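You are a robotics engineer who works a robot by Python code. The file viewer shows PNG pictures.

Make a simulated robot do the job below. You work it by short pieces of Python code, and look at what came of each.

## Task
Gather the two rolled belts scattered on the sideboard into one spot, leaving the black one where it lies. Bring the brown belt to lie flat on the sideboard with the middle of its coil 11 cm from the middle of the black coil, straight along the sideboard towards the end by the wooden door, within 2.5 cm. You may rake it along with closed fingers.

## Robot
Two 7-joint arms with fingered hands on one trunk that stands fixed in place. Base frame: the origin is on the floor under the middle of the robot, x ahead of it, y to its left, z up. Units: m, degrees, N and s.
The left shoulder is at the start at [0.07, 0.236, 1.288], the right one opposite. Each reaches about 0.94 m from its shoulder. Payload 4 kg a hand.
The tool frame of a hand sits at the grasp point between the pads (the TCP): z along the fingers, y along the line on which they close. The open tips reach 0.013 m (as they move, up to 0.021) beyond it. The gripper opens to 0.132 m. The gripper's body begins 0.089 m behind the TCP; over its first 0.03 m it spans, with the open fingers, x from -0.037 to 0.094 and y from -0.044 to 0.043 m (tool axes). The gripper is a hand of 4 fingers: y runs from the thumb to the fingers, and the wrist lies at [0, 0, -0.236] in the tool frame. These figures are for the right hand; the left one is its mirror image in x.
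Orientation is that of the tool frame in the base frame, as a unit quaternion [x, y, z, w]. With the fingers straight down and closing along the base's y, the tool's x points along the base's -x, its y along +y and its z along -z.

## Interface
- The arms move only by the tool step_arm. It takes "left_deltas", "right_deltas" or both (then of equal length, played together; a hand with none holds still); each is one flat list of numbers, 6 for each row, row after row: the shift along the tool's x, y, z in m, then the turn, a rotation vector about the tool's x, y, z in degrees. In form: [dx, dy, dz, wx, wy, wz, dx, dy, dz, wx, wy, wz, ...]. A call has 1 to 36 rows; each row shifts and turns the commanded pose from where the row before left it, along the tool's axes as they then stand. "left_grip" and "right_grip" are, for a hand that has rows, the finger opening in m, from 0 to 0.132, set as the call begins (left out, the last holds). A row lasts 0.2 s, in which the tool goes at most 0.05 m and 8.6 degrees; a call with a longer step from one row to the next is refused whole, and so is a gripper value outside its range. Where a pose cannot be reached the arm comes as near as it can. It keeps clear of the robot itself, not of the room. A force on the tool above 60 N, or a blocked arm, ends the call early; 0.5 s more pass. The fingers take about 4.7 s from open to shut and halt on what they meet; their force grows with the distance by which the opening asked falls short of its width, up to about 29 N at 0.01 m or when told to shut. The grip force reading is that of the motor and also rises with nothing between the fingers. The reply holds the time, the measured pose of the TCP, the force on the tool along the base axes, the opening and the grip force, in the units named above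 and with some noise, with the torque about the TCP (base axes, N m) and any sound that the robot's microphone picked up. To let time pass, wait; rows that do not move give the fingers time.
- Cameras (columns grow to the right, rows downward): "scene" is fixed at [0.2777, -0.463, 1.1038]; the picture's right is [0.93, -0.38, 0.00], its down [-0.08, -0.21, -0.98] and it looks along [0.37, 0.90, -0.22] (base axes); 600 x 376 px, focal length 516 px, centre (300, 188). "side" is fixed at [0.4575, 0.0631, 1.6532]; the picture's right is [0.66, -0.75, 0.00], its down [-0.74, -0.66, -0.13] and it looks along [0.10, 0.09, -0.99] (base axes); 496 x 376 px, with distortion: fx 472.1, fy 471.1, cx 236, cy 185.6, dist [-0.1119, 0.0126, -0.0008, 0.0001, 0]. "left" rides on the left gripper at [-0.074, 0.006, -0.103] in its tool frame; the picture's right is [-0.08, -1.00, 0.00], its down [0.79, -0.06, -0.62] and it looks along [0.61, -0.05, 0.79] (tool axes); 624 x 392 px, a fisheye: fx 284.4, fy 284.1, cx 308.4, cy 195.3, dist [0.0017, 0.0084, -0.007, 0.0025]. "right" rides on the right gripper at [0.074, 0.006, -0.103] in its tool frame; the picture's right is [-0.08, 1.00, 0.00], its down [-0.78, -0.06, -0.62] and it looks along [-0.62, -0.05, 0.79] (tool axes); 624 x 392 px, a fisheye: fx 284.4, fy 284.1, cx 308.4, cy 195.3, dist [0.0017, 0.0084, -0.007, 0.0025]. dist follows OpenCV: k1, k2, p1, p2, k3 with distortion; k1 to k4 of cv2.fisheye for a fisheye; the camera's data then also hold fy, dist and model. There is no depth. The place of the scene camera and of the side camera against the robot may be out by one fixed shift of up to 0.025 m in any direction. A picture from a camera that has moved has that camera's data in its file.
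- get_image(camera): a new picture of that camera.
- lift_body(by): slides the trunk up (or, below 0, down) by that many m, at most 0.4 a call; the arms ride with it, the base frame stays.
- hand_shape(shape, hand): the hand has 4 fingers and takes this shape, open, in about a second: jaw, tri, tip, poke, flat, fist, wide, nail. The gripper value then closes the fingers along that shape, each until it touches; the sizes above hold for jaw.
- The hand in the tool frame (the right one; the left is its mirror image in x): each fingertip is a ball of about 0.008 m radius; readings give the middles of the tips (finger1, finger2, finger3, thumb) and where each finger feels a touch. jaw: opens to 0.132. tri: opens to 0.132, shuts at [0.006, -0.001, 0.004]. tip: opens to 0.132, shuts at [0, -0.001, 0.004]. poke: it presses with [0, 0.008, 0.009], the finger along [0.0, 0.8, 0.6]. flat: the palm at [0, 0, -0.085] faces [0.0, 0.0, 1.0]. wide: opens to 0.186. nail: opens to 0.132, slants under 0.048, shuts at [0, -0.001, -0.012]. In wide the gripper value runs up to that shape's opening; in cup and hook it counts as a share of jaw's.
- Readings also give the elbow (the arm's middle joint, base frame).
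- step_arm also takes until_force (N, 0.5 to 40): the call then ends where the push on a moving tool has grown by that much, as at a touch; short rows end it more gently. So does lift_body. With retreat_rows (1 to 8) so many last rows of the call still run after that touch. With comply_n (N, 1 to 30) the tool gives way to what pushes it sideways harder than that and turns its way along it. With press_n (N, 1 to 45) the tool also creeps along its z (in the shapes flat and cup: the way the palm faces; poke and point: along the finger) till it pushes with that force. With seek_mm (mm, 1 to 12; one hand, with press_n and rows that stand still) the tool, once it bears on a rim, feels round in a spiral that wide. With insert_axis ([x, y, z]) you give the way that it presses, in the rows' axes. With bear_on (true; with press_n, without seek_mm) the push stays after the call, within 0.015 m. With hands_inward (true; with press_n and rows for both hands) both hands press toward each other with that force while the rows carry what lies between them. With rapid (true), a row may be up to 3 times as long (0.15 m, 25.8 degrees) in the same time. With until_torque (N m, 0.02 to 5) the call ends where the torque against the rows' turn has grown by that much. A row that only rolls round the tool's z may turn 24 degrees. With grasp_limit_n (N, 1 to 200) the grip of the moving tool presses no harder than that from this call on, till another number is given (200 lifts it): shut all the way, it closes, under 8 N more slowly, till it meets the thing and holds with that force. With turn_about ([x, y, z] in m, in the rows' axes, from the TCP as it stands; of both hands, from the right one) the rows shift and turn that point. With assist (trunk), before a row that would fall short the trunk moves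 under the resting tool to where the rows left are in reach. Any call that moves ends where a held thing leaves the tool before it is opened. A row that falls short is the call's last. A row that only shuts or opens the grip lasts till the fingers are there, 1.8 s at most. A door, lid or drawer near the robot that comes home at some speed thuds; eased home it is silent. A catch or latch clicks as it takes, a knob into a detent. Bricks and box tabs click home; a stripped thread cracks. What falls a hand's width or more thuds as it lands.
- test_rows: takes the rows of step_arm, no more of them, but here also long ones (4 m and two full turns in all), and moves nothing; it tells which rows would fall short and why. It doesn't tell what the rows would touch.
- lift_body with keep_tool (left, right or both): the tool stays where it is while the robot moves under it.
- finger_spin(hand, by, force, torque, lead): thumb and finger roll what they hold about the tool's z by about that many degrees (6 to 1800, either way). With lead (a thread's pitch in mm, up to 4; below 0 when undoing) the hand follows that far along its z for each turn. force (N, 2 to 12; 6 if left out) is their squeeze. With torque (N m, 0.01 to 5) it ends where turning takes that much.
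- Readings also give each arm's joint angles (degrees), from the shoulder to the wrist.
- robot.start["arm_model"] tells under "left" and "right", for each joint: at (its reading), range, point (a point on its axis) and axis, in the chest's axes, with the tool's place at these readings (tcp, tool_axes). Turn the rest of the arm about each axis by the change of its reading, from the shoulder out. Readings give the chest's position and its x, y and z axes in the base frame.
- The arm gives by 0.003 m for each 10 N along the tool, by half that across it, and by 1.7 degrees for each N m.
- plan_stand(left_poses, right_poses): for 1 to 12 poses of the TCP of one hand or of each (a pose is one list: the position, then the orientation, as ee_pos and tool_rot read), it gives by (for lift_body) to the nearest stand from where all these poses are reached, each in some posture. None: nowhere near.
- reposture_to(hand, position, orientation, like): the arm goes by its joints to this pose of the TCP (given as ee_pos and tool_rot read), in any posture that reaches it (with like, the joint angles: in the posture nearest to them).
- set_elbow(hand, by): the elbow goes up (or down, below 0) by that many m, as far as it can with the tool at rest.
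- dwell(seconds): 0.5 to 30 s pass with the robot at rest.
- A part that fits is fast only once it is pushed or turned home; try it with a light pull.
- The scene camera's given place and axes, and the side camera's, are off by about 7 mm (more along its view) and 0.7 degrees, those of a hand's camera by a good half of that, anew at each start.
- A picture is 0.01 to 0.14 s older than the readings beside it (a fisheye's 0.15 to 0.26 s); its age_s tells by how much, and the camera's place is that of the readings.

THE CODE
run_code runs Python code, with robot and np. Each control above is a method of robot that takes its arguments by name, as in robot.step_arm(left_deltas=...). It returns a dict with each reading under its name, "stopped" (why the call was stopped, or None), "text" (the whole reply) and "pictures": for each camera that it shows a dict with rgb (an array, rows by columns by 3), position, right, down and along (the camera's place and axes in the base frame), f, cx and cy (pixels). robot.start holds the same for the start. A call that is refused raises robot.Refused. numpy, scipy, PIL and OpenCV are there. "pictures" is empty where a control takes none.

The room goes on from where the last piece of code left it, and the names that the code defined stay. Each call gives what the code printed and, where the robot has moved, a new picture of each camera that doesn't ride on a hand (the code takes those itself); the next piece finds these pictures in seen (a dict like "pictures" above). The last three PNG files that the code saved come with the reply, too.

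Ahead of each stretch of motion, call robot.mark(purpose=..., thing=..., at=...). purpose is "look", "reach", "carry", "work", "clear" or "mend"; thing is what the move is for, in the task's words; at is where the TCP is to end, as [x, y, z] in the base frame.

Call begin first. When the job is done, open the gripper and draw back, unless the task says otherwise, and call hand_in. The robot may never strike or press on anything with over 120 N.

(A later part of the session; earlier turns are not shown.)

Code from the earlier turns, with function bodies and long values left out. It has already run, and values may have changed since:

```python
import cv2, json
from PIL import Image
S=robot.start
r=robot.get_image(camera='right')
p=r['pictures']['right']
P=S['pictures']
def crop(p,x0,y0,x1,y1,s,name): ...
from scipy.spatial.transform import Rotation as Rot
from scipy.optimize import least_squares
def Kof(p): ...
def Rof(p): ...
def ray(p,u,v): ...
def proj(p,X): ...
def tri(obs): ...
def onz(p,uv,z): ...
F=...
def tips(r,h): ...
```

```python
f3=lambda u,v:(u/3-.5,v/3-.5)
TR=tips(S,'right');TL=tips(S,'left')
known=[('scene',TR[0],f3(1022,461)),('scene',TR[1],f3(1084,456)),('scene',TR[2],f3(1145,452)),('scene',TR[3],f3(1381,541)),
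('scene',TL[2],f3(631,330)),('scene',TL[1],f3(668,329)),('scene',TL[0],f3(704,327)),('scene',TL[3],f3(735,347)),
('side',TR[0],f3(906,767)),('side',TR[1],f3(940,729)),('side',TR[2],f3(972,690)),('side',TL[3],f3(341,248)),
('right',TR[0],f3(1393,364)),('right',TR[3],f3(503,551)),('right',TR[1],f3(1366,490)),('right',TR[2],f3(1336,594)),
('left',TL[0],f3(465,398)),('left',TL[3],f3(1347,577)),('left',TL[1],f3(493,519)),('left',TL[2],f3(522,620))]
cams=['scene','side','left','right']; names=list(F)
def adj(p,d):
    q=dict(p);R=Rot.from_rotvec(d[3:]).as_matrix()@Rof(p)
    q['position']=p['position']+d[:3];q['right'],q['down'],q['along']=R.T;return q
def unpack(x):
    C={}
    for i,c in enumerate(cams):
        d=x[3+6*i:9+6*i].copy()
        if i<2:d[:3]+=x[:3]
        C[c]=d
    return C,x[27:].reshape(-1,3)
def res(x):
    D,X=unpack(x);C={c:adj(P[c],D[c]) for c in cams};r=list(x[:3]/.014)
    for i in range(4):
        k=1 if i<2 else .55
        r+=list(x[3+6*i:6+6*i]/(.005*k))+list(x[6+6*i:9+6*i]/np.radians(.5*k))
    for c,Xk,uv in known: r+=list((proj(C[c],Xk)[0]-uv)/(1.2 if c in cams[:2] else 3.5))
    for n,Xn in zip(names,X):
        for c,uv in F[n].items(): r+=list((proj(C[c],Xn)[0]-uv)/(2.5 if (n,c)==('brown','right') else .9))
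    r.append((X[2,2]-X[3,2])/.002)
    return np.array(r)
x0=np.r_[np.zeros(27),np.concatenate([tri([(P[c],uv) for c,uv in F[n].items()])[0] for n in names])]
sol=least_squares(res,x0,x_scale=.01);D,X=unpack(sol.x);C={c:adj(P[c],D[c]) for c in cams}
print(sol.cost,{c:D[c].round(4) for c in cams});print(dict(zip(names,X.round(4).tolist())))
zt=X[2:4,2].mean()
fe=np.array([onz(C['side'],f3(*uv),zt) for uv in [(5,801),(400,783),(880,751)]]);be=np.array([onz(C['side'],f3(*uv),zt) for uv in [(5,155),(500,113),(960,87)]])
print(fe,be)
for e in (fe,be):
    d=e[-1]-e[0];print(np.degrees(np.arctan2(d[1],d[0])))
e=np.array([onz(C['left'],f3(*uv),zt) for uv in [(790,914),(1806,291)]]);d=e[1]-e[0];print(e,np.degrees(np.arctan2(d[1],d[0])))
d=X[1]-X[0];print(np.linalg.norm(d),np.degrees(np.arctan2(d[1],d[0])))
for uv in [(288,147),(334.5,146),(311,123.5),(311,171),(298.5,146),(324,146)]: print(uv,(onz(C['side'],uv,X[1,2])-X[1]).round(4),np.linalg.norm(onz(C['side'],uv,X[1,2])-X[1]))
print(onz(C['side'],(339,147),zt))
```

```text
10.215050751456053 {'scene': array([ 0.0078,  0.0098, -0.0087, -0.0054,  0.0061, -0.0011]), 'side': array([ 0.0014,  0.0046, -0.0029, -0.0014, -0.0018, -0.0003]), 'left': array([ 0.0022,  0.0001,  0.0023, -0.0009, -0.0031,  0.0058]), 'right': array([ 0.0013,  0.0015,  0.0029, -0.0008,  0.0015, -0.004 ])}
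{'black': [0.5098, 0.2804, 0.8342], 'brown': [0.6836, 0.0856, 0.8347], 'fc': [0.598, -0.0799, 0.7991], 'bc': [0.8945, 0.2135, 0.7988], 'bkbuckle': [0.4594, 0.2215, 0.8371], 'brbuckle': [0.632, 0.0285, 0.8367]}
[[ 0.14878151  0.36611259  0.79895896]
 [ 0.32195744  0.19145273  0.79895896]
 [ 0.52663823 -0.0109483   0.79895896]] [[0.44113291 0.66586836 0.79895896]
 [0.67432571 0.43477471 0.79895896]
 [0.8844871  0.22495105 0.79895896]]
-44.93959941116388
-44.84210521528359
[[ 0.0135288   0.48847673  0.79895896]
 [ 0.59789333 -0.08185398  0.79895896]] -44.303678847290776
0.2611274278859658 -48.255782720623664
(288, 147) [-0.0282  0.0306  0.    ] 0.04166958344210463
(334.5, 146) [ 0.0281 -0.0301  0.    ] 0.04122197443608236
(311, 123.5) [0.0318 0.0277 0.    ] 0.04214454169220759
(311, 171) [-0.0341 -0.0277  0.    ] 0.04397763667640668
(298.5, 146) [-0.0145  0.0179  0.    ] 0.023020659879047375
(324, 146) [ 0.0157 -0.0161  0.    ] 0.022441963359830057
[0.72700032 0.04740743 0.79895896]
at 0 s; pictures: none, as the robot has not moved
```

```python
from scipy.spatial.transform import Slerp
ua=np.radians(-44.8);U=np.array([np.cos(ua),np.sin(ua),0]);BK=X[0].copy();BR=X[1].copy();G=BK+.11*U
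dv=G-BR;dv[2]=0;L=np.linalg.norm(dv);dv/=L;print(G,dv,L)
R0=Rot.from_quat([0,1,0,0])
def ori(yaw,tilt,az):
    a=np.radians(az);ax=np.array([np.sin(a),-np.cos(a),0])
    return Rot.from_rotvec(ax*np.radians(tilt))*Rot.from_euler('z',yaw,degrees=True)*R0
def rows(p0,r0,poses):
    out=[]
    for p,r in poses:
        out+=list(r0.inv().apply(np.array(p)-p0))+list((r0.inv()*r).as_rotvec(degrees=True));p0,r0=np.array(p),r
    return [float(v) for v in out]
pr=np.array(S['right_ee_pos']);rr=Rot.from_quat(S['right_tool_rot'])
pl=np.array(S['left_ee_pos']);rl=Rot.from_quat(S['left_tool_rot'])
A=BR-dv*.085;A[2]=.82;B=G-dv*.06;B[2]=.82
for tilt in (0,10,20,30):
    o=ori(39,tilt,30)
    t=robot.test_rows(right_deltas=rows(pr,rr,[(A+[0,0,.06],o),(A,o),(B,o)]));print('R',tilt,o.apply([0,0,1]).round(2),t['text'])
    print(robot.plan_stand(right_poses=[list(A)+list(o.as_quat()),list(B)+list(o.as_quat())])['text'])
for yaw in (39,-51,-141):
  for tilt in (0,15,30):
    o=ori(yaw,tilt,-30)
    t=robot.test_rows(left_deltas=rows(pl,rl,[(A+[0,0,.06],o),(A,o),(B,o)]));print('L',yaw,tilt,t['text'])
```

```text
[0.58782113 0.20289457 0.83424645] [-0.63250699  0.77455465  0.        ] 0.1514721783464345
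R 0 [ 0.  0. -1.] right hand would fall short: row 1, 2, 3 (row 1: joint 3 at its end (1 is at the shoulder); short by 0.067 m and 10.0 degrees; no clear posture reaches the last pose from here; it does with the tool turned by [19.0, -23.0, 0.0] degrees about the base axes; with assist the robot looks for a place from which the rows are in reach)
right fingertips at the last pose, as now bent (base frame): [[0.56, 0.197, 0.815], [0.578, 0.212, 0.815], [0.596, 0.226, 0.815], [0.672, 0.096, 0.817]]
by: None
R 10 [ 0.15  0.09 -0.98] right hand would fall short: row 1, 2, 3 (row 1: joint 3 at its end (1 is at the shoulder); short by 0.012 m and 2.0 degrees; the last pose is in reach with the trunk moved by -0.1 m; with assist the robot looks for a place from which the rows are in reach)
right fingertips at the last pose, as now bent (base frame): [[0.562, 0.198, 0.809], [0.579, 0.212, 0.813], [0.597, 0.227, 0.817], [0.672, 0.096, 0.819]]
by: None
R 20 [ 0.3   0.17 -0.94] every row is in reach
right fingertips at the last pose, as now bent (base frame): [[0.564, 0.199, 0.804], [0.58, 0.213, 0.812], [0.597, 0.227, 0.82], [0.672, 0.096, 0.821]]
by: -0.2
R 30 [ 0.43  0.25 -0.87] every row is in reach
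right fingertips at the last pose, as now bent (base frame): [[0.566, 0.201, 0.799], [0.582, 0.214, 0.81], [0.597, 0.227, 0.822], [0.672, 0.096, 0.823]]
by: -0.2
L 39 0 left hand would fall short: row 1, 2, 3 (row 1: joint 1, 2 at its end (1 is at the shoulder); short by 0.309 m and 24.0 degrees; another posture of the arm reaches the last pose; with assist the robot looks for a place from which the rows are in reach)
left fingertips at the last pose, as now bent (base frame): [[0.597, 0.228, 0.818], [0.579, 0.213, 0.818], [0.561, 0.199, 0.817], [0.673, 0.097, 0.819]]
L 39 15 left hand would fall short: row 1, 2, 3 (row 1: joint 1, 2 at its end (1 is at the shoulder); short by 0.275 m and 24.0 degrees; another posture of the arm reaches the last pose; with assist the robot looks for a place from which the rows are in reach)
left fingertips at the last pose, as now bent (base frame): [[0.6, 0.226, 0.802], [0.582, 0.211, 0.8], [0.564, 0.197, 0.798], [0.672, 0.097, 0.837]]
L 39 30 left hand would fall short: row 1, 2, 3 (row 1: joint 1, 2 at its end (1 is at the shoulder); short by 0.231 m and 24.0 degrees; another posture of the arm reaches the last pose; with assist the robot looks for a place from which the rows are in reach)
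left fingertips at the last pose, as now bent (base frame): [[0.606, 0.222, 0.788], [0.589, 0.207, 0.784], [0.572, 0.192, 0.779], [0.667, 0.1, 0.855]]
L -51 0 left hand would fall short: row 1, 2, 3 (row 1: joint 1, 2 at its end (1 is at the shoulder); short by 0.309 m and 33.0 degrees; another posture of the arm reaches the last pose; with assist the robot looks for a place from which the rows are in reach)
left fingertips at the last pose, as now bent (base frame): [[0.697, 0.184, 0.818], [0.683, 0.202, 0.818], [0.668, 0.22, 0.818], [0.566, 0.108, 0.818]]
L -51 15 left hand would fall short: row 1, 2, 3 (row 1: joint 1, 2 at its end (1 is at the shoulder); short by 0.279 m and 31.0 degrees; another posture of the arm reaches the last pose; with assist the robot looks for a place from which the rows are in reach)
left fingertips at the last pose, as now bent (base frame): [[0.697, 0.184, 0.83], [0.683, 0.202, 0.825], [0.669, 0.219, 0.819], [0.568, 0.107, 0.812]]
L -51 30 left hand would fall short: row 1, 2, 3 (row 1: joint 1, 2 at its end (1 is at the shoulder); short by 0.242 m and 29.0 degrees; another posture of the arm reaches the last pose; with assist the robot looks for a place from which the rows are in reach)
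left fingertips at the last pose, as now bent (base frame): [[0.694, 0.186, 0.842], [0.682, 0.203, 0.832], [0.67, 0.219, 0.821], [0.571, 0.105, 0.805]]
L -141 0 left hand would fall short: row 1, 2, 3 (row 1: joint 2, 7 at its end (1 is at the shoulder); short by 0.329 m and 96.0 degrees; another posture of the arm reaches the last pose; with assist the robot looks for a place from which the rows are in reach)
left fingertips at the last pose, as now bent (base frame): [[0.654, 0.084, 0.818], [0.672, 0.098, 0.818], [0.69, 0.113, 0.818], [0.577, 0.215, 0.819]]
L -141 15 left hand would fall short: row 1, 2, 3 (row 1: joint 2, 7 at its end (1 is at the shoulder); short by 0.308 m and 90.0 degrees; another posture of the arm reaches the last pose; with assist the robot looks for a place from which the rows are in reach)
left fingertips at the last pose, as now bent (base frame): [[0.653, 0.084, 0.834], [0.671, 0.099, 0.836], [0.689, 0.113, 0.838], [0.58, 0.213, 0.8]]
L -141 30 left hand would fall short: row 1, 2, 3 (row 1: joint 2, 7 at its end (1 is at the shoulder); short by 0.283 m and 84.0 degrees; another posture of the arm reaches the last pose; with assist the robot looks for a place from which the rows are in reach)
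left fingertips at the last pose, as now bent (base frame): [[0.649, 0.086, 0.849], [0.666, 0.101, 0.853], [0.683, 0.116, 0.857], [0.587, 0.209, 0.784]]
at 0 s; pictures: scene, side
```

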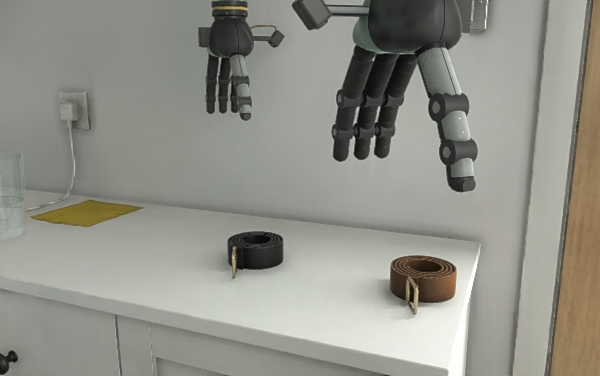

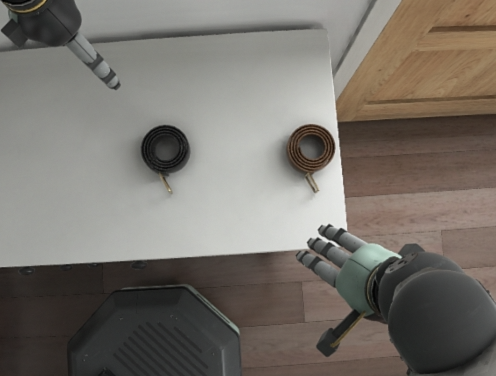

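```python
O=ori(39.2,19,39.2)
CP=np.array([.0115,.008,.003])   # groove between finger 1 and 2
def tcp_for(c,back,z,d=None,o=None):
    d=dv if d is None else d;o=O if o is None else o
    p=c-d*back-o.apply(CP);p[2]=z;return p
H=tcp_for(BR,.075,.88);A=tcp_for(BR,.075,.827);B=tcp_for(G,.05,.827)
t=robot.test_rows(right_deltas=rows(pr,rr,[(H,O),(A,O),(B,O)]));print(H,A,B,t['text'])
def ease(n): 
    s=np.arange(1,n+1)/n;return s*s*(3-2*s)
def bez(pts,s):
    pts=[np.array(p,float) for p in pts]
    while len(pts)>1: pts=[a+(b-a)*s for a,b in zip(pts,pts[1:])]
    return pts[0]
sl=Slerp([0,1],Rot.concatenate([rr,O]))
path=[(bez([pr,H+[-.02,-.01,.09],H],s),sl(s)) for s in ease(20)]
t2=robot.test_rows(right_deltas=rows(pr,rr,path));print(t2['text'])
if 'every row is in reach' in t['text'] and 'every row is in reach' in t2['text']:
    robot.mark(purpose='reach',thing='brown belt',at=[float(v) for v in A])
    r=robot.step_arm(right_deltas=rows(pr,rr,path),right_grip=0.0);print(r['text'])
    cmd=(H,O)
    I={c:robot.get_image(camera=c)['pictures'][c] for c in cams}
    crop(I['scene'],340,130,560,330,5,'a.png')
    Image.fromarray(I['right']['rgb']).resize((1248,784),Image.LANCZOS).save('b.png')
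```

```text
[0.74379204 0.02753498 0.88      ] [0.74379204 0.02753498 0.827     ] [0.63217216 0.16422232 0.827     ] every row is in reach
right fingertips at the last pose, as now bent (base frame): [[0.569, 0.207, 0.815], [0.586, 0.221, 0.823], [0.602, 0.234, 0.83], [0.679, 0.105, 0.824]]
every row is in reach
right fingertips at the last pose, as now bent (base frame): [[0.68, 0.07, 0.869], [0.697, 0.084, 0.876], [0.714, 0.097, 0.884], [0.791, -0.032, 0.877]]
time_s: 5.3
left_ee_pos: [0.5192, 0.4255, 1.0233]
left_tool_rot: [0.0, 1.0, 0.0, -0.001]
left_contact_force: [-0.5, 0.1, -0.2]
left_wrist_torque: [0.02, 0.0, -0.01]
left_gripper_width: 0.1319
left_gripper_force: 0.0
left_shape: jaw
left_fingertips: [[-0.023, 0.0741, 0.0047], [0.0007, 0.0742, 0.0048], [0.0229, 0.0733, 0.0051], [-0.0001, -0.0756, 0.0042]]
left_joint angles: [-41.6, 131.5, 24.3, 99.6, -59.9, 25.2, -140.0]
left_elbow: [0.2502, 0.4884, 1.449]
right_ee_pos: [0.744, 0.0256, 0.8817]
right_tool_rot: [-0.329, 0.93, 0.056, 0.157]
right_contact_force: [0.0, 0.0, 0.5]
right_wrist_torque: [0.0, 0.02, 0.02]
right_gripper_width: 0.0002
right_gripper_force: 3.6
right_shape: jaw
right_fingertips: [[0.0241, 0.0043, 0.0049], [0.0001, 0.0045, 0.006], [-0.0227, 0.0036, 0.0056], [-0.0003, -0.0103, 0.0035]]
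right_joint angles: [90.0, -6.3, -128.2, 39.7, -42.8, 22.3, 22.7]
right_elbow: [0.4101, -0.1706, 1.2679]
right joints allow a turn about the tool's z of: [210.0, -210.0]
trunk travel left (down, up): [-0.767, 0.173]
chest position: [0.0047, 0.0012, 1.2868]
chest axes: [[1.0, 0.0, -0.0041], [0.0, 1.0, -0.0016], [0.0041, 0.0016, 1.0]]
at 5 s; pictures: scene, side, a.png, b.png
```

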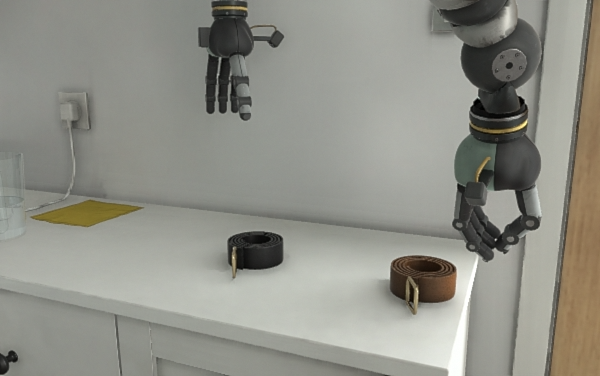

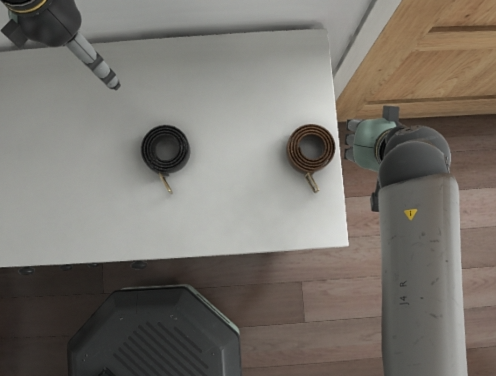

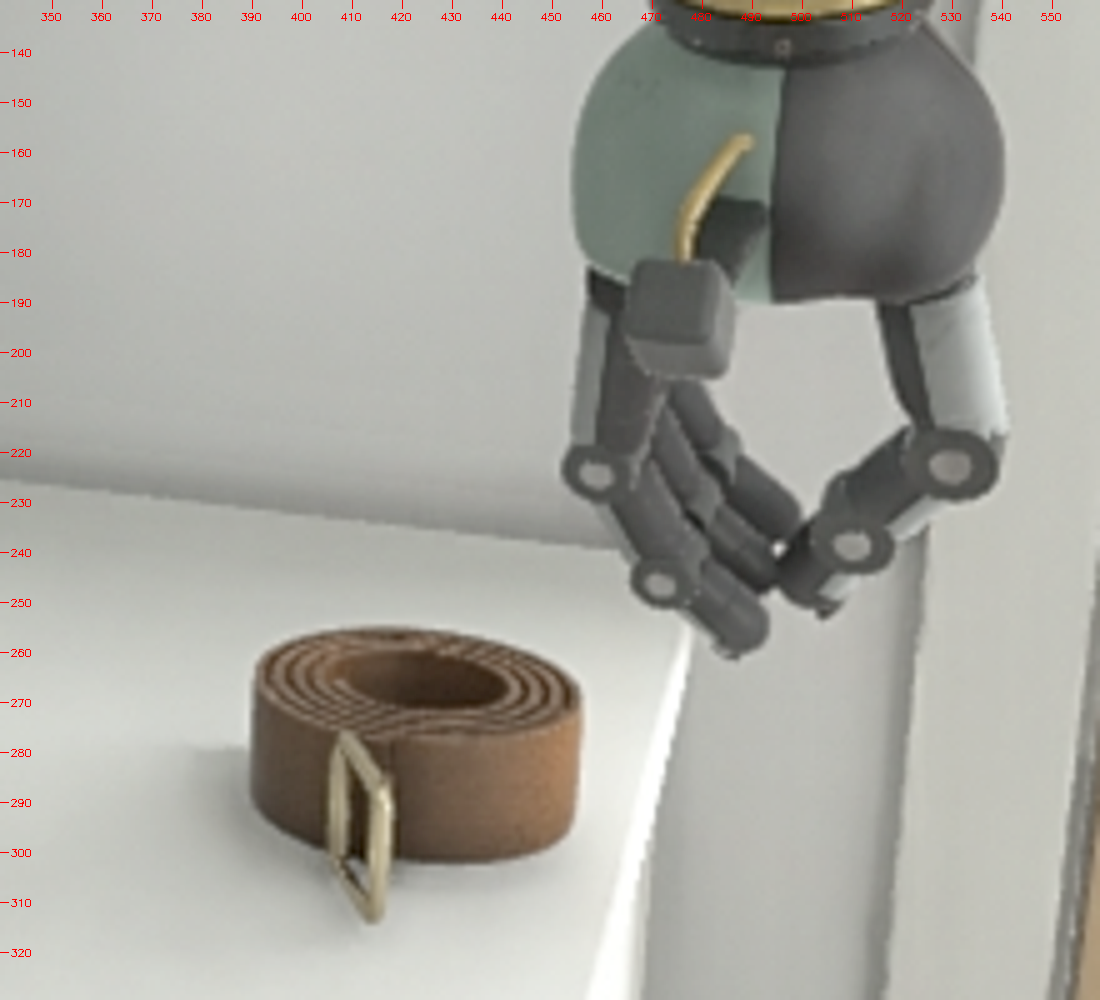

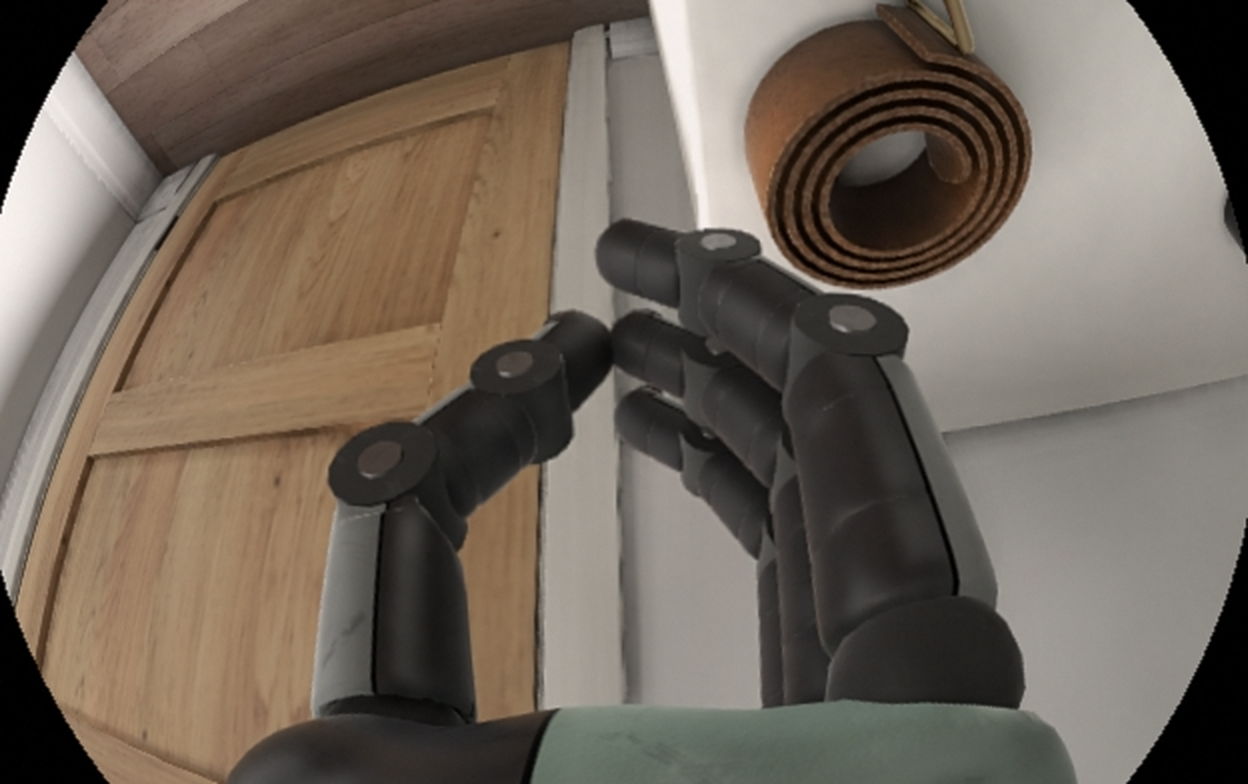

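```python
CI={c:adj(I[c],D[c]) for c in ('scene','side','left')}
def handcam(p,r):
    dR=Rot.from_quat(r['right_tool_rot'])*rr.inv();d=D['right'];return adj(p,np.r_[dR.apply(d[:3]),dR.apply(d[3:])])
CI['right']=handcam(I['right'],r)
pm=np.array(r['right_ee_pos']);rm=Rot.from_quat(r['right_tool_rot'])
for n,a,b in (('dip',(472,246.3),(357.5,120)),('pip',(459,224),(425,158.5)),('tip',(487,254.3),(316.5,127)),('tdip',(510,238.5),(257,181.5)),('coil',(423.3,265.7),(451,85))):
    x,e=tri([(CI['scene'],a),(CI['right'],b)]);print(n,x,e,rm.inv().apply(x-pm).round(4))
def ring(c,R,z): 
    a=np.linspace(0,2*np.pi,48);return np.c_[c[0]+R*np.cos(a),c[1]+R*np.sin(a),np.full(48,z)]
def overlay(p,sets,name,s=3):
    a=np.array(Image.fromarray(p['rgb']).resize((p['rgb'].shape[1]*s,p['rgb'].shape[0]*s),Image.BICUBIC))
    for pts,col in sets:
        for u,v in proj(p,pts): cv2.circle(a,(int((u+.5)*s),int((v+.5)*s)),2,col,-1)
    Image.fromarray(a).save(name)
edge=np.linspace(X[2],X[3],40)
for c in ('right','scene'):
    overlay(CI[c],[(ring(BR,.042,BR[2]),(255,0,0)),(ring(BR,.042,zt),(0,0,255)),(edge,(0,200,0)),(tips(r,'right'),(255,255,0))],c+'.png')
```

```text
dip [0.7027 0.0188 0.8819] [0.0013, 0.0013] [ 0.0343  0.0207 -0.0121]
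pip [0.6832 0.0206 0.9123] [0.0007, 0.0007] [ 0.0376  0.0344 -0.0454]
tip [0.7242 0.0164 0.8689] [0.0018, 0.0018] [0.0242 0.0053 0.0051]
tdip [0.7453 0.0016 0.8907] [0.0011, 0.0011] [ 0.0103 -0.0195 -0.0131]
coil [0.6759 0.0743 0.8401] [0.0003, 0.0003] [0.0348 0.0807 0.032 ]
at 5 s; pictures: right.png, scene.png
```

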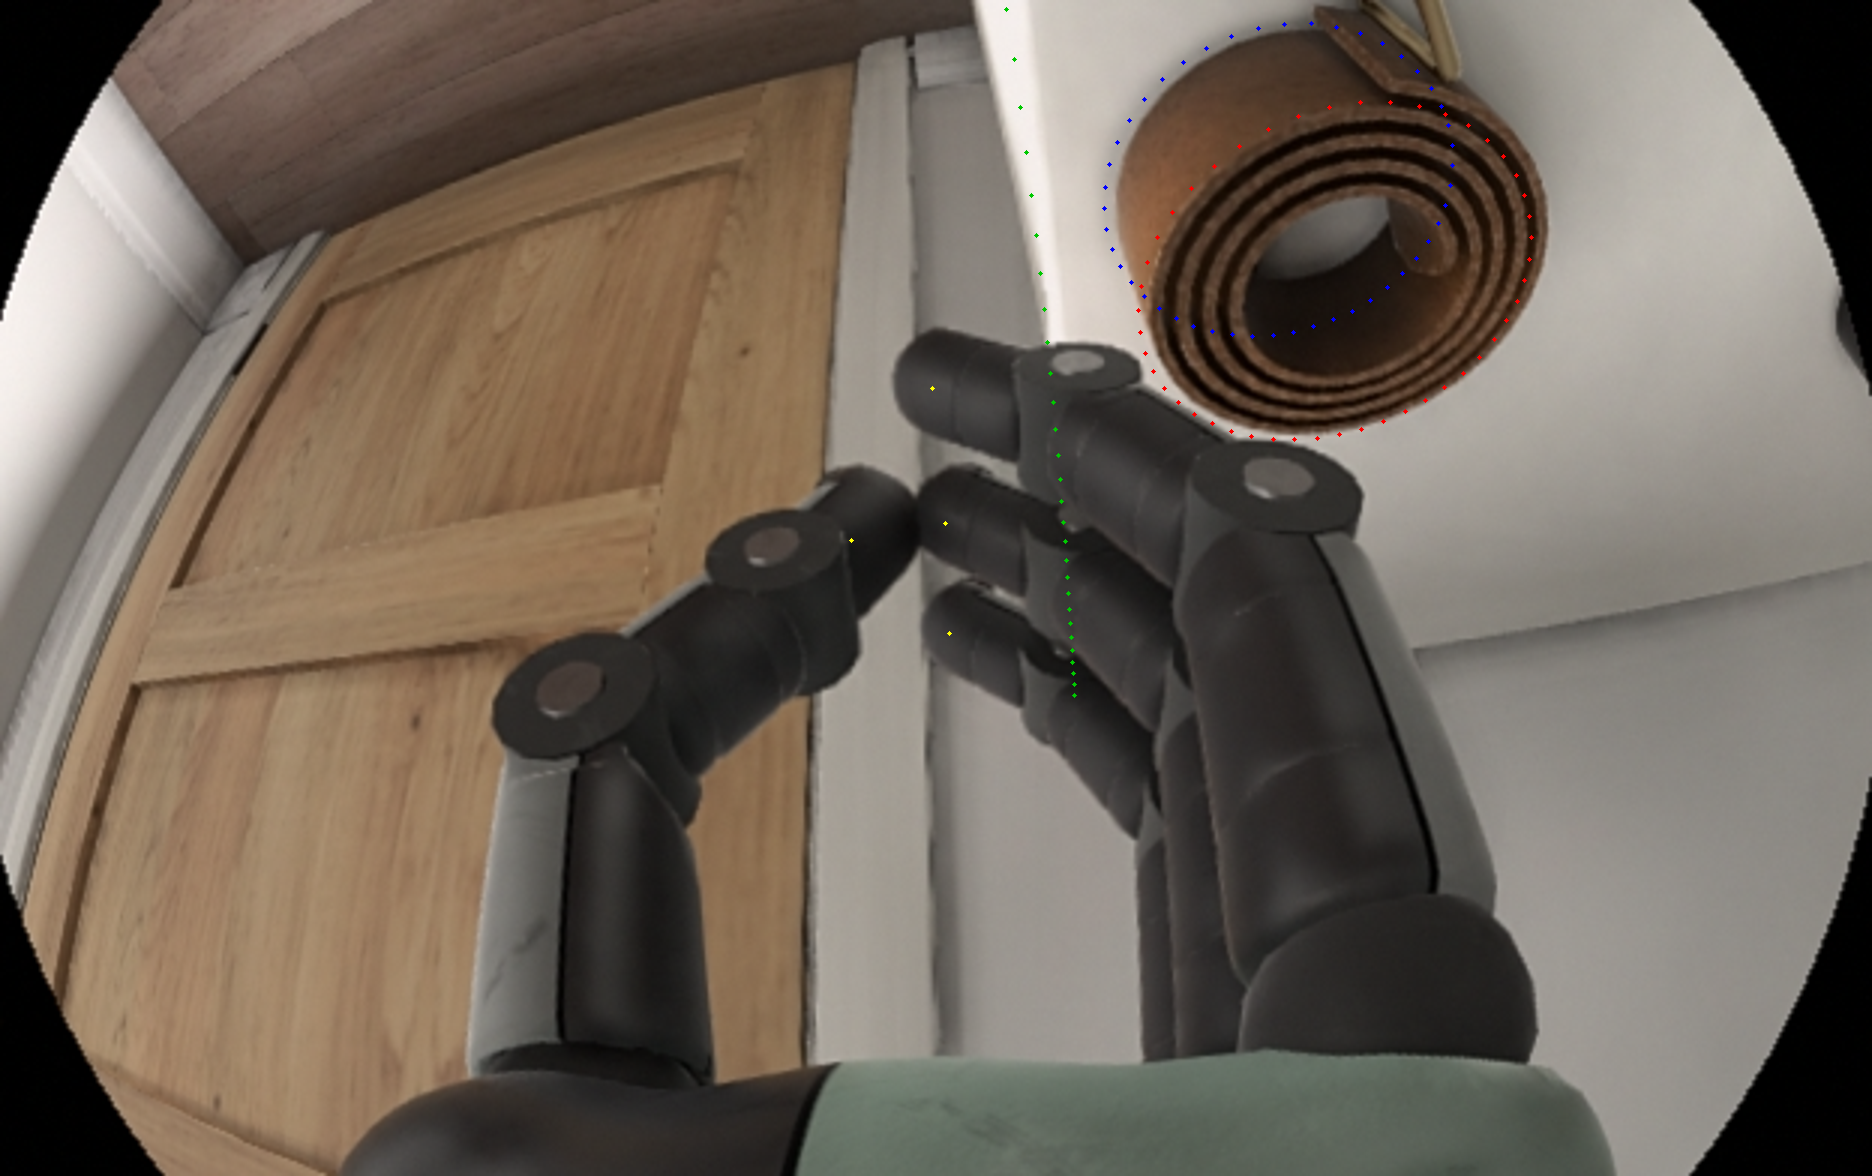

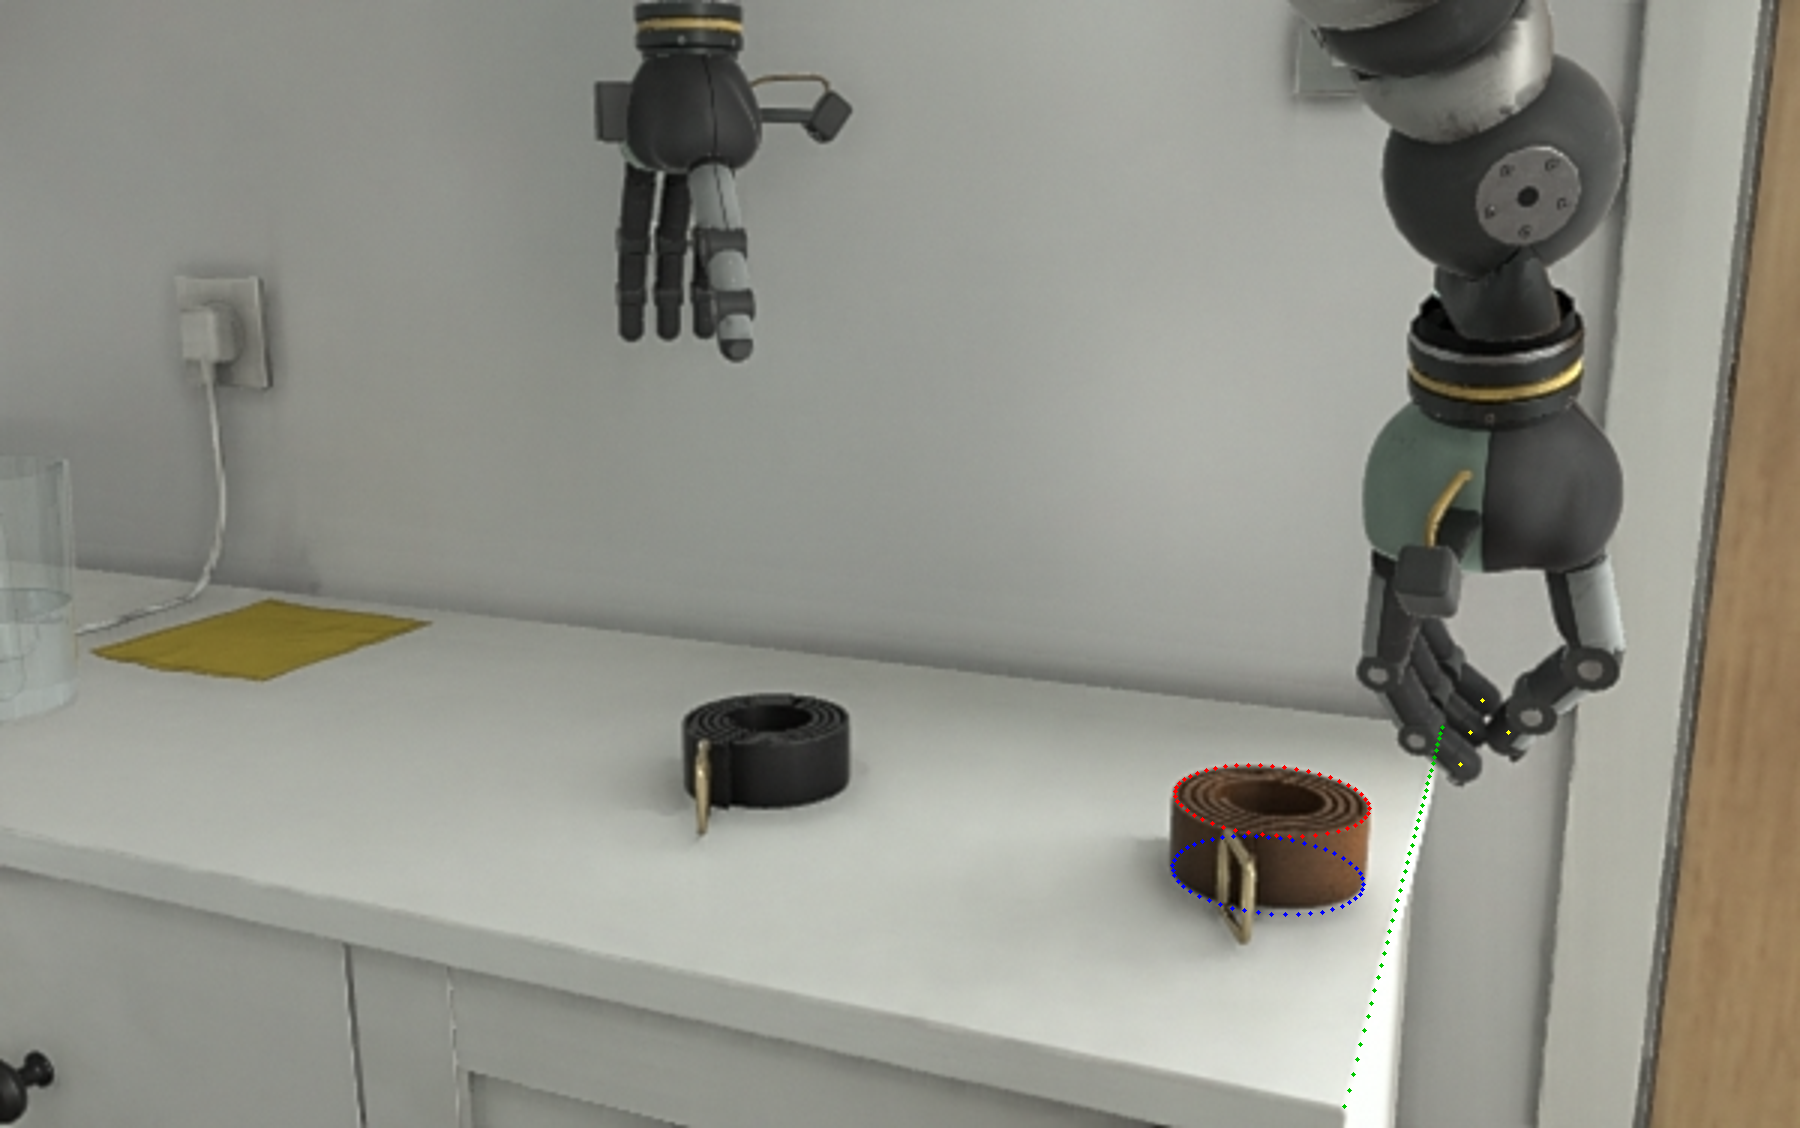

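```python
def brief(r):
    print({k:r[k] for k in ('stopped','time_s','right_ee_pos','right_contact_force','right_gripper_width','right_fingertips')});print([l for l in r['text'].splitlines() if 'touch' in l or 'sound' in l or 'short' in l])
O2=Rot.from_euler('z',4,degrees=True)*O
CP=np.array([.0145,.008,.003])
A=tcp_for(BR,.072,.825,o=O2);M=tcp_for(BR,-.015,.825,o=O2)
sl=Slerp([0,1],Rot.concatenate([O,O2]))
path=[(bez([H,np.r_[H[:2],.835],A],s),sl(s)) for s in ease(6)]
path2=[(A+(M-A)*s,O2) for s in np.arange(1,19)/18]
t=robot.test_rows(right_deltas=rows(*cmd,path+path2));print(t['text'])
if 'every row is in reach' in t['text']:
    robot.mark(purpose='reach',thing='brown belt',at=[float(v) for v in A])
    r=robot.step_arm(right_deltas=rows(*cmd,path));brief(r);cmd=(A,O2)
    if r['stopped'] is None and np.linalg.norm(r['right_contact_force'])<4:
        robot.mark(purpose='work',thing='brown belt',at=[float(v) for v in M])
        r=robot.step_arm(right_deltas=rows(*cmd,path2),until_force=8);brief(r);cmd=(M,O2)
    I={c:robot.get_image(camera=c)['pictures'][c] for c in cams}
    crop(I['scene'],210,170,500,330,5,'a.png')
    Image.fromarray(I['right']['rgb']).resize((1248,784),Image.LANCZOS).save('b.png')
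    crop(I['side'],130,110,360,210,6,'c.png')
```

```text
every row is in reach
right fingertips at the last pose, as now bent (base frame): [[0.67, 0.086, 0.814], [0.686, 0.102, 0.82], [0.702, 0.116, 0.829], [0.695, 0.091, 0.822]]
{'stopped': None, 'time_s': 7.8, 'right_ee_pos': [0.7419, 0.0305, 0.8257], 'right_contact_force': [-0.3, -0.1, -0.2], 'right_gripper_width': 0.0002, 'right_fingertips': [[0.0231, 0.0021, 0.004], [0.0005, 0.006, 0.0055], [-0.0226, 0.0024, 0.0041], [-0.0004, -0.0085, 0.0027]]}
[]
{'stopped': None, 'time_s': 12.5, 'right_ee_pos': [0.6861, 0.0961, 0.8265], 'right_contact_force': [-0.9, 0.5, 0.1], 'right_gripper_width': 0.0002, 'right_fingertips': [[0.0231, 0.0021, 0.004], [0.0005, 0.006, 0.0055], [-0.0226, 0.0024, 0.0041], [-0.0004, -0.0085, 0.0027]]}
['right_touch: [[0.0211, 0.0329, -0.0182], -, -, -]']
at 12 s; pictures: scene, side, a.png, b.png, c.png
```

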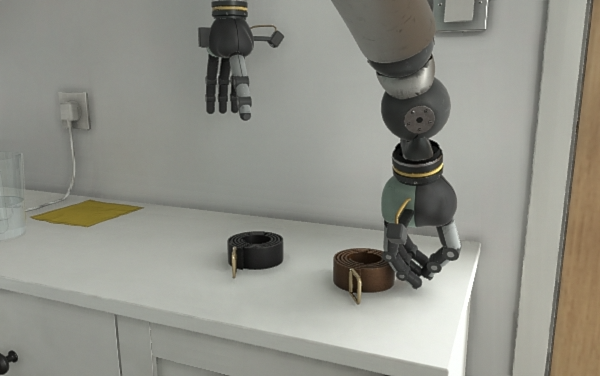

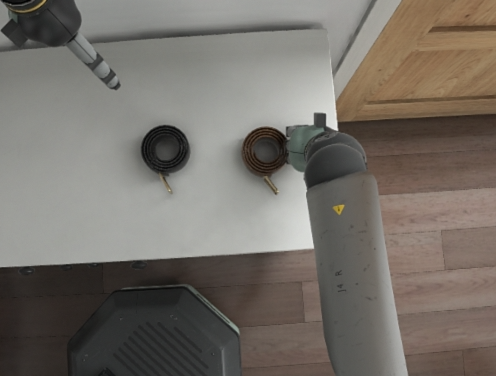

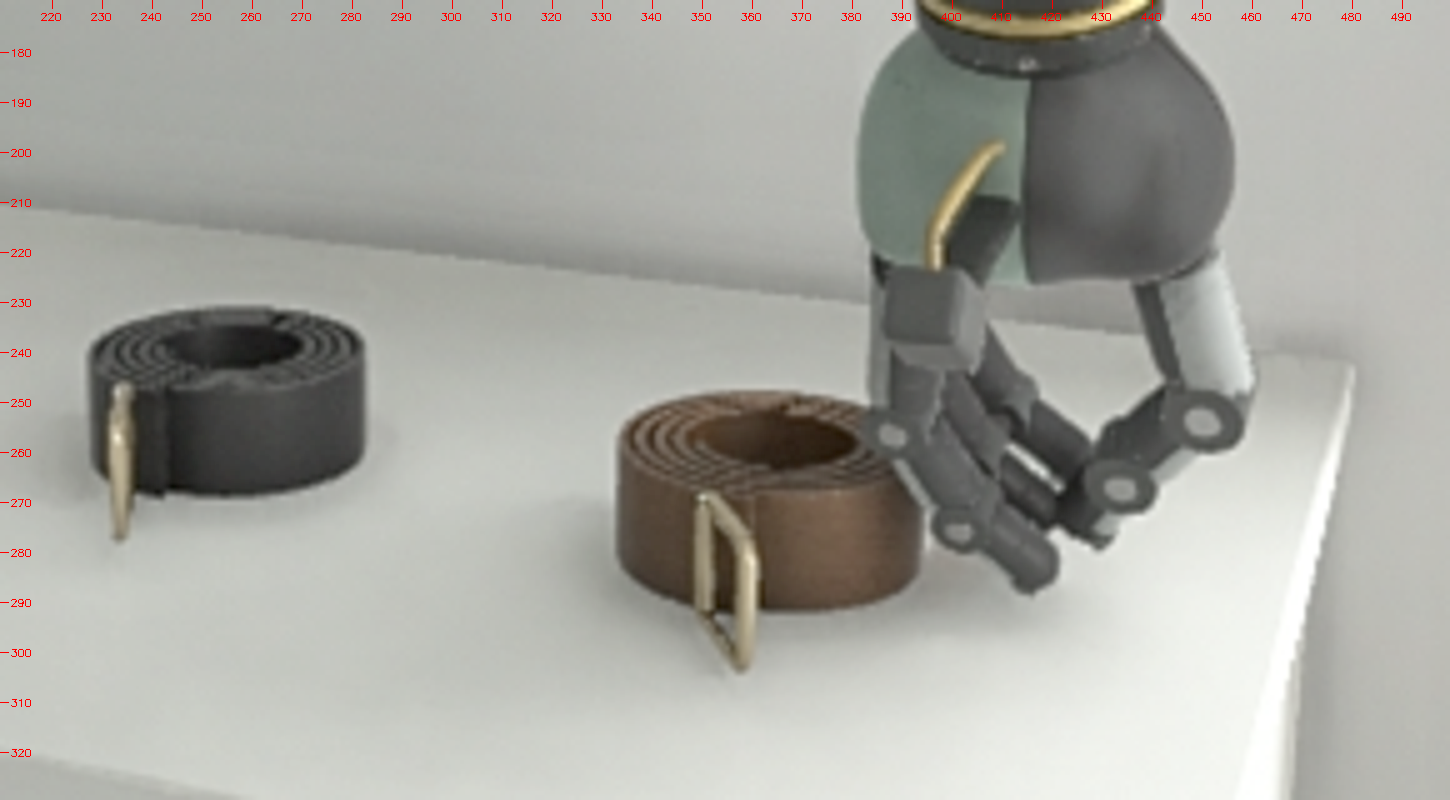

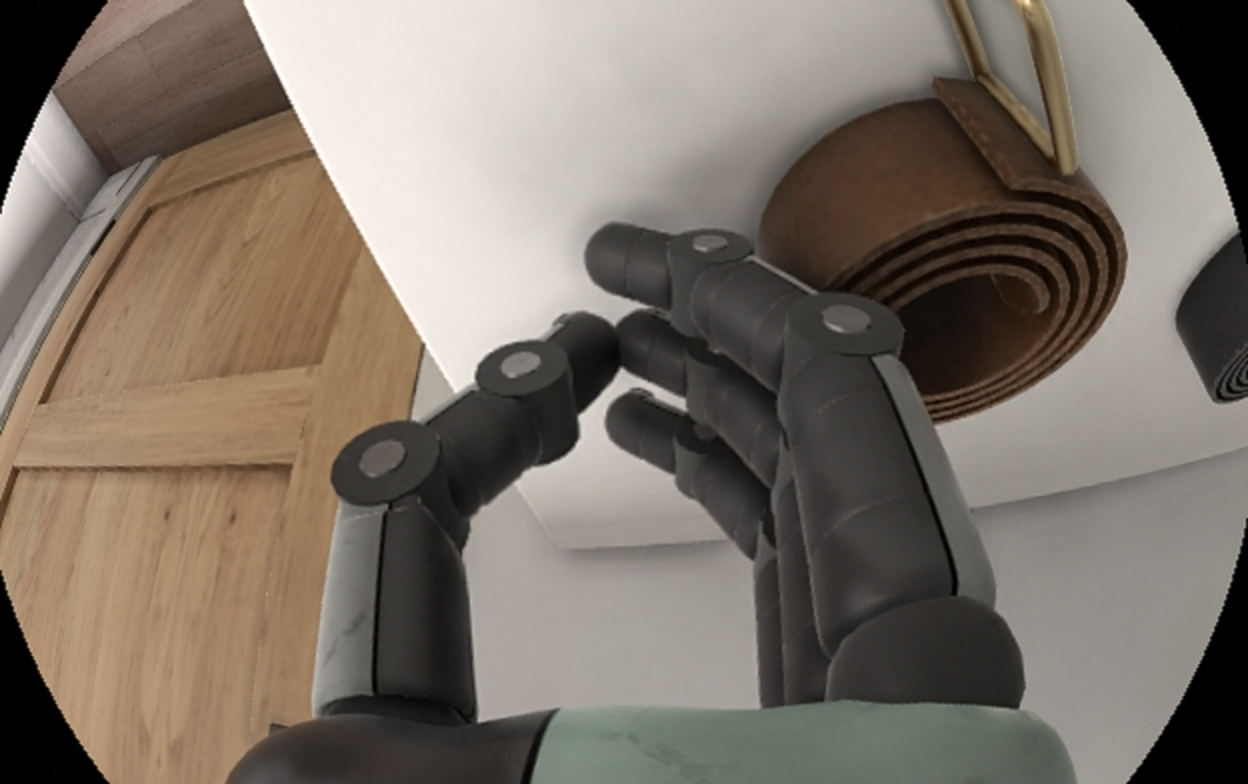

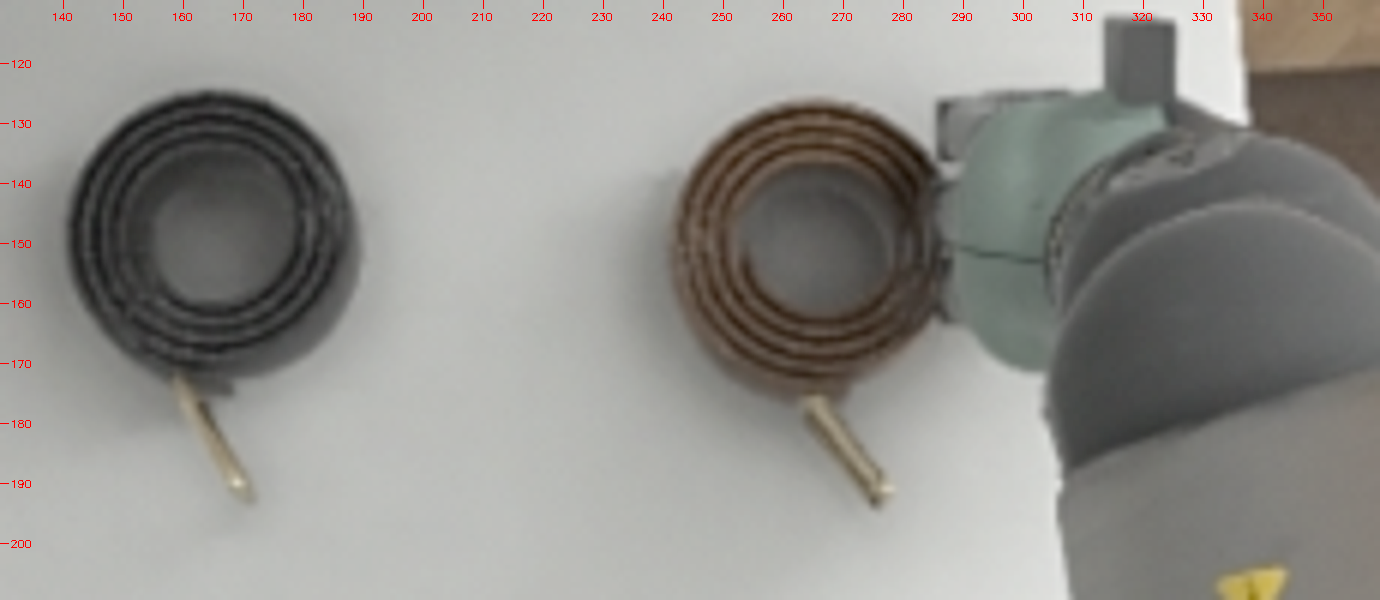

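```python
c0=onz(C['side'],F['brown']['side'],.835);c1=onz(C['side'],(265.5,149.5),.835);k=onz(C['side'],F['black']['side'],.835)
Gs=k+.11*U;V=np.array([-U[1],U[0],0])
print(c0,c1,k,Gs,proj(C['side'],Gs))
for d in (c1-c0,Gs-c1):print(d,np.linalg.norm(d),np.degrees(np.arctan2(d[1],d[0])),d@U,d@V)
pm=np.array(r['right_ee_pos']);rm=Rot.from_quat(r['right_tool_rot']);tp=pm+rm.apply([0.0211,0.0329,-0.0182]);print(tp,c1-tp,np.degrees(np.arctan2(*(c1-tp)[1::-1])))
```

```text
[0.6834662  0.08583293 0.835     ] [0.62552559 0.14302314 0.835     ] [0.50995704 0.2800931  0.835     ] [0.58800982 0.20258334 0.835     ] [[226.08324731 143.21421846]]
[-0.05794061  0.0571902   0.        ] 0.08141150628247103 135.37344053002954 -0.08141113328028061 -0.0002464410704515599
[-0.03751577  0.05956021  0.        ] 0.07039070383057208 122.20599729518881 -0.06858825170952185 0.01582728382239314
[0.64465421 0.10235856 0.83659638] [-0.01912862  0.04066458 -0.00159638] 115.19229389034827
at 12 s; pictures: none, as the robot has not moved
```

```python
path=[];aim=Gs+.002*V
for s in np.arange(1,16)/15:
    dR=Rot.from_euler('z',-7*min(1,s*2),degrees=True)
    path.append((c1+(aim-c1)*s+dR.apply(M-c1),dR*O2))
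t=robot.test_rows(right_deltas=rows(*cmd,path));print(t['text'])
if 'every row is in reach' in t['text']:
    robot.mark(purpose='work',thing='brown belt',at=[float(v) for v in path[-1][0]])
    r=robot.step_arm(right_deltas=rows(*cmd,path),until_force=8);brief(r);cmd=path[-1]
    I={c:robot.get_image(camera=c)['pictures'][c] for c in cams}
    crop(I['scene'],210,170,500,330,5,'a.png')
    overlay(C['left']|{'rgb':I['left']['rgb']},[(ring(Gs,.042,.835),(255,0,0)),(ring(k,.042,.835),(0,255,0))],'b.png',2)
    crop(I['side'],130,110,300,210,8,'c.png')
```

```text
every row is in reach
right fingertips at the last pose, as now bent (base frame): [[0.628, 0.14, 0.815], [0.644, 0.156, 0.82], [0.663, 0.166, 0.83], [0.652, 0.144, 0.823]]
{'stopped': None, 'time_s': 16.0, 'right_ee_pos': [0.6461, 0.1491, 0.8263], 'right_contact_force': [0.7, -0.3, -0.1], 'right_gripper_width': 0.0002, 'right_fingertips': [[0.0231, 0.0021, 0.004], [0.0005, 0.006, 0.0055], [-0.0226, 0.0024, 0.0041], [-0.0004, -0.0085, 0.0027]]}
['right_touch: [-, [0.0025, 0.033, -0.012], -, -]']
at 16 s; pictures: scene, side, a.png, b.png, c.png
```

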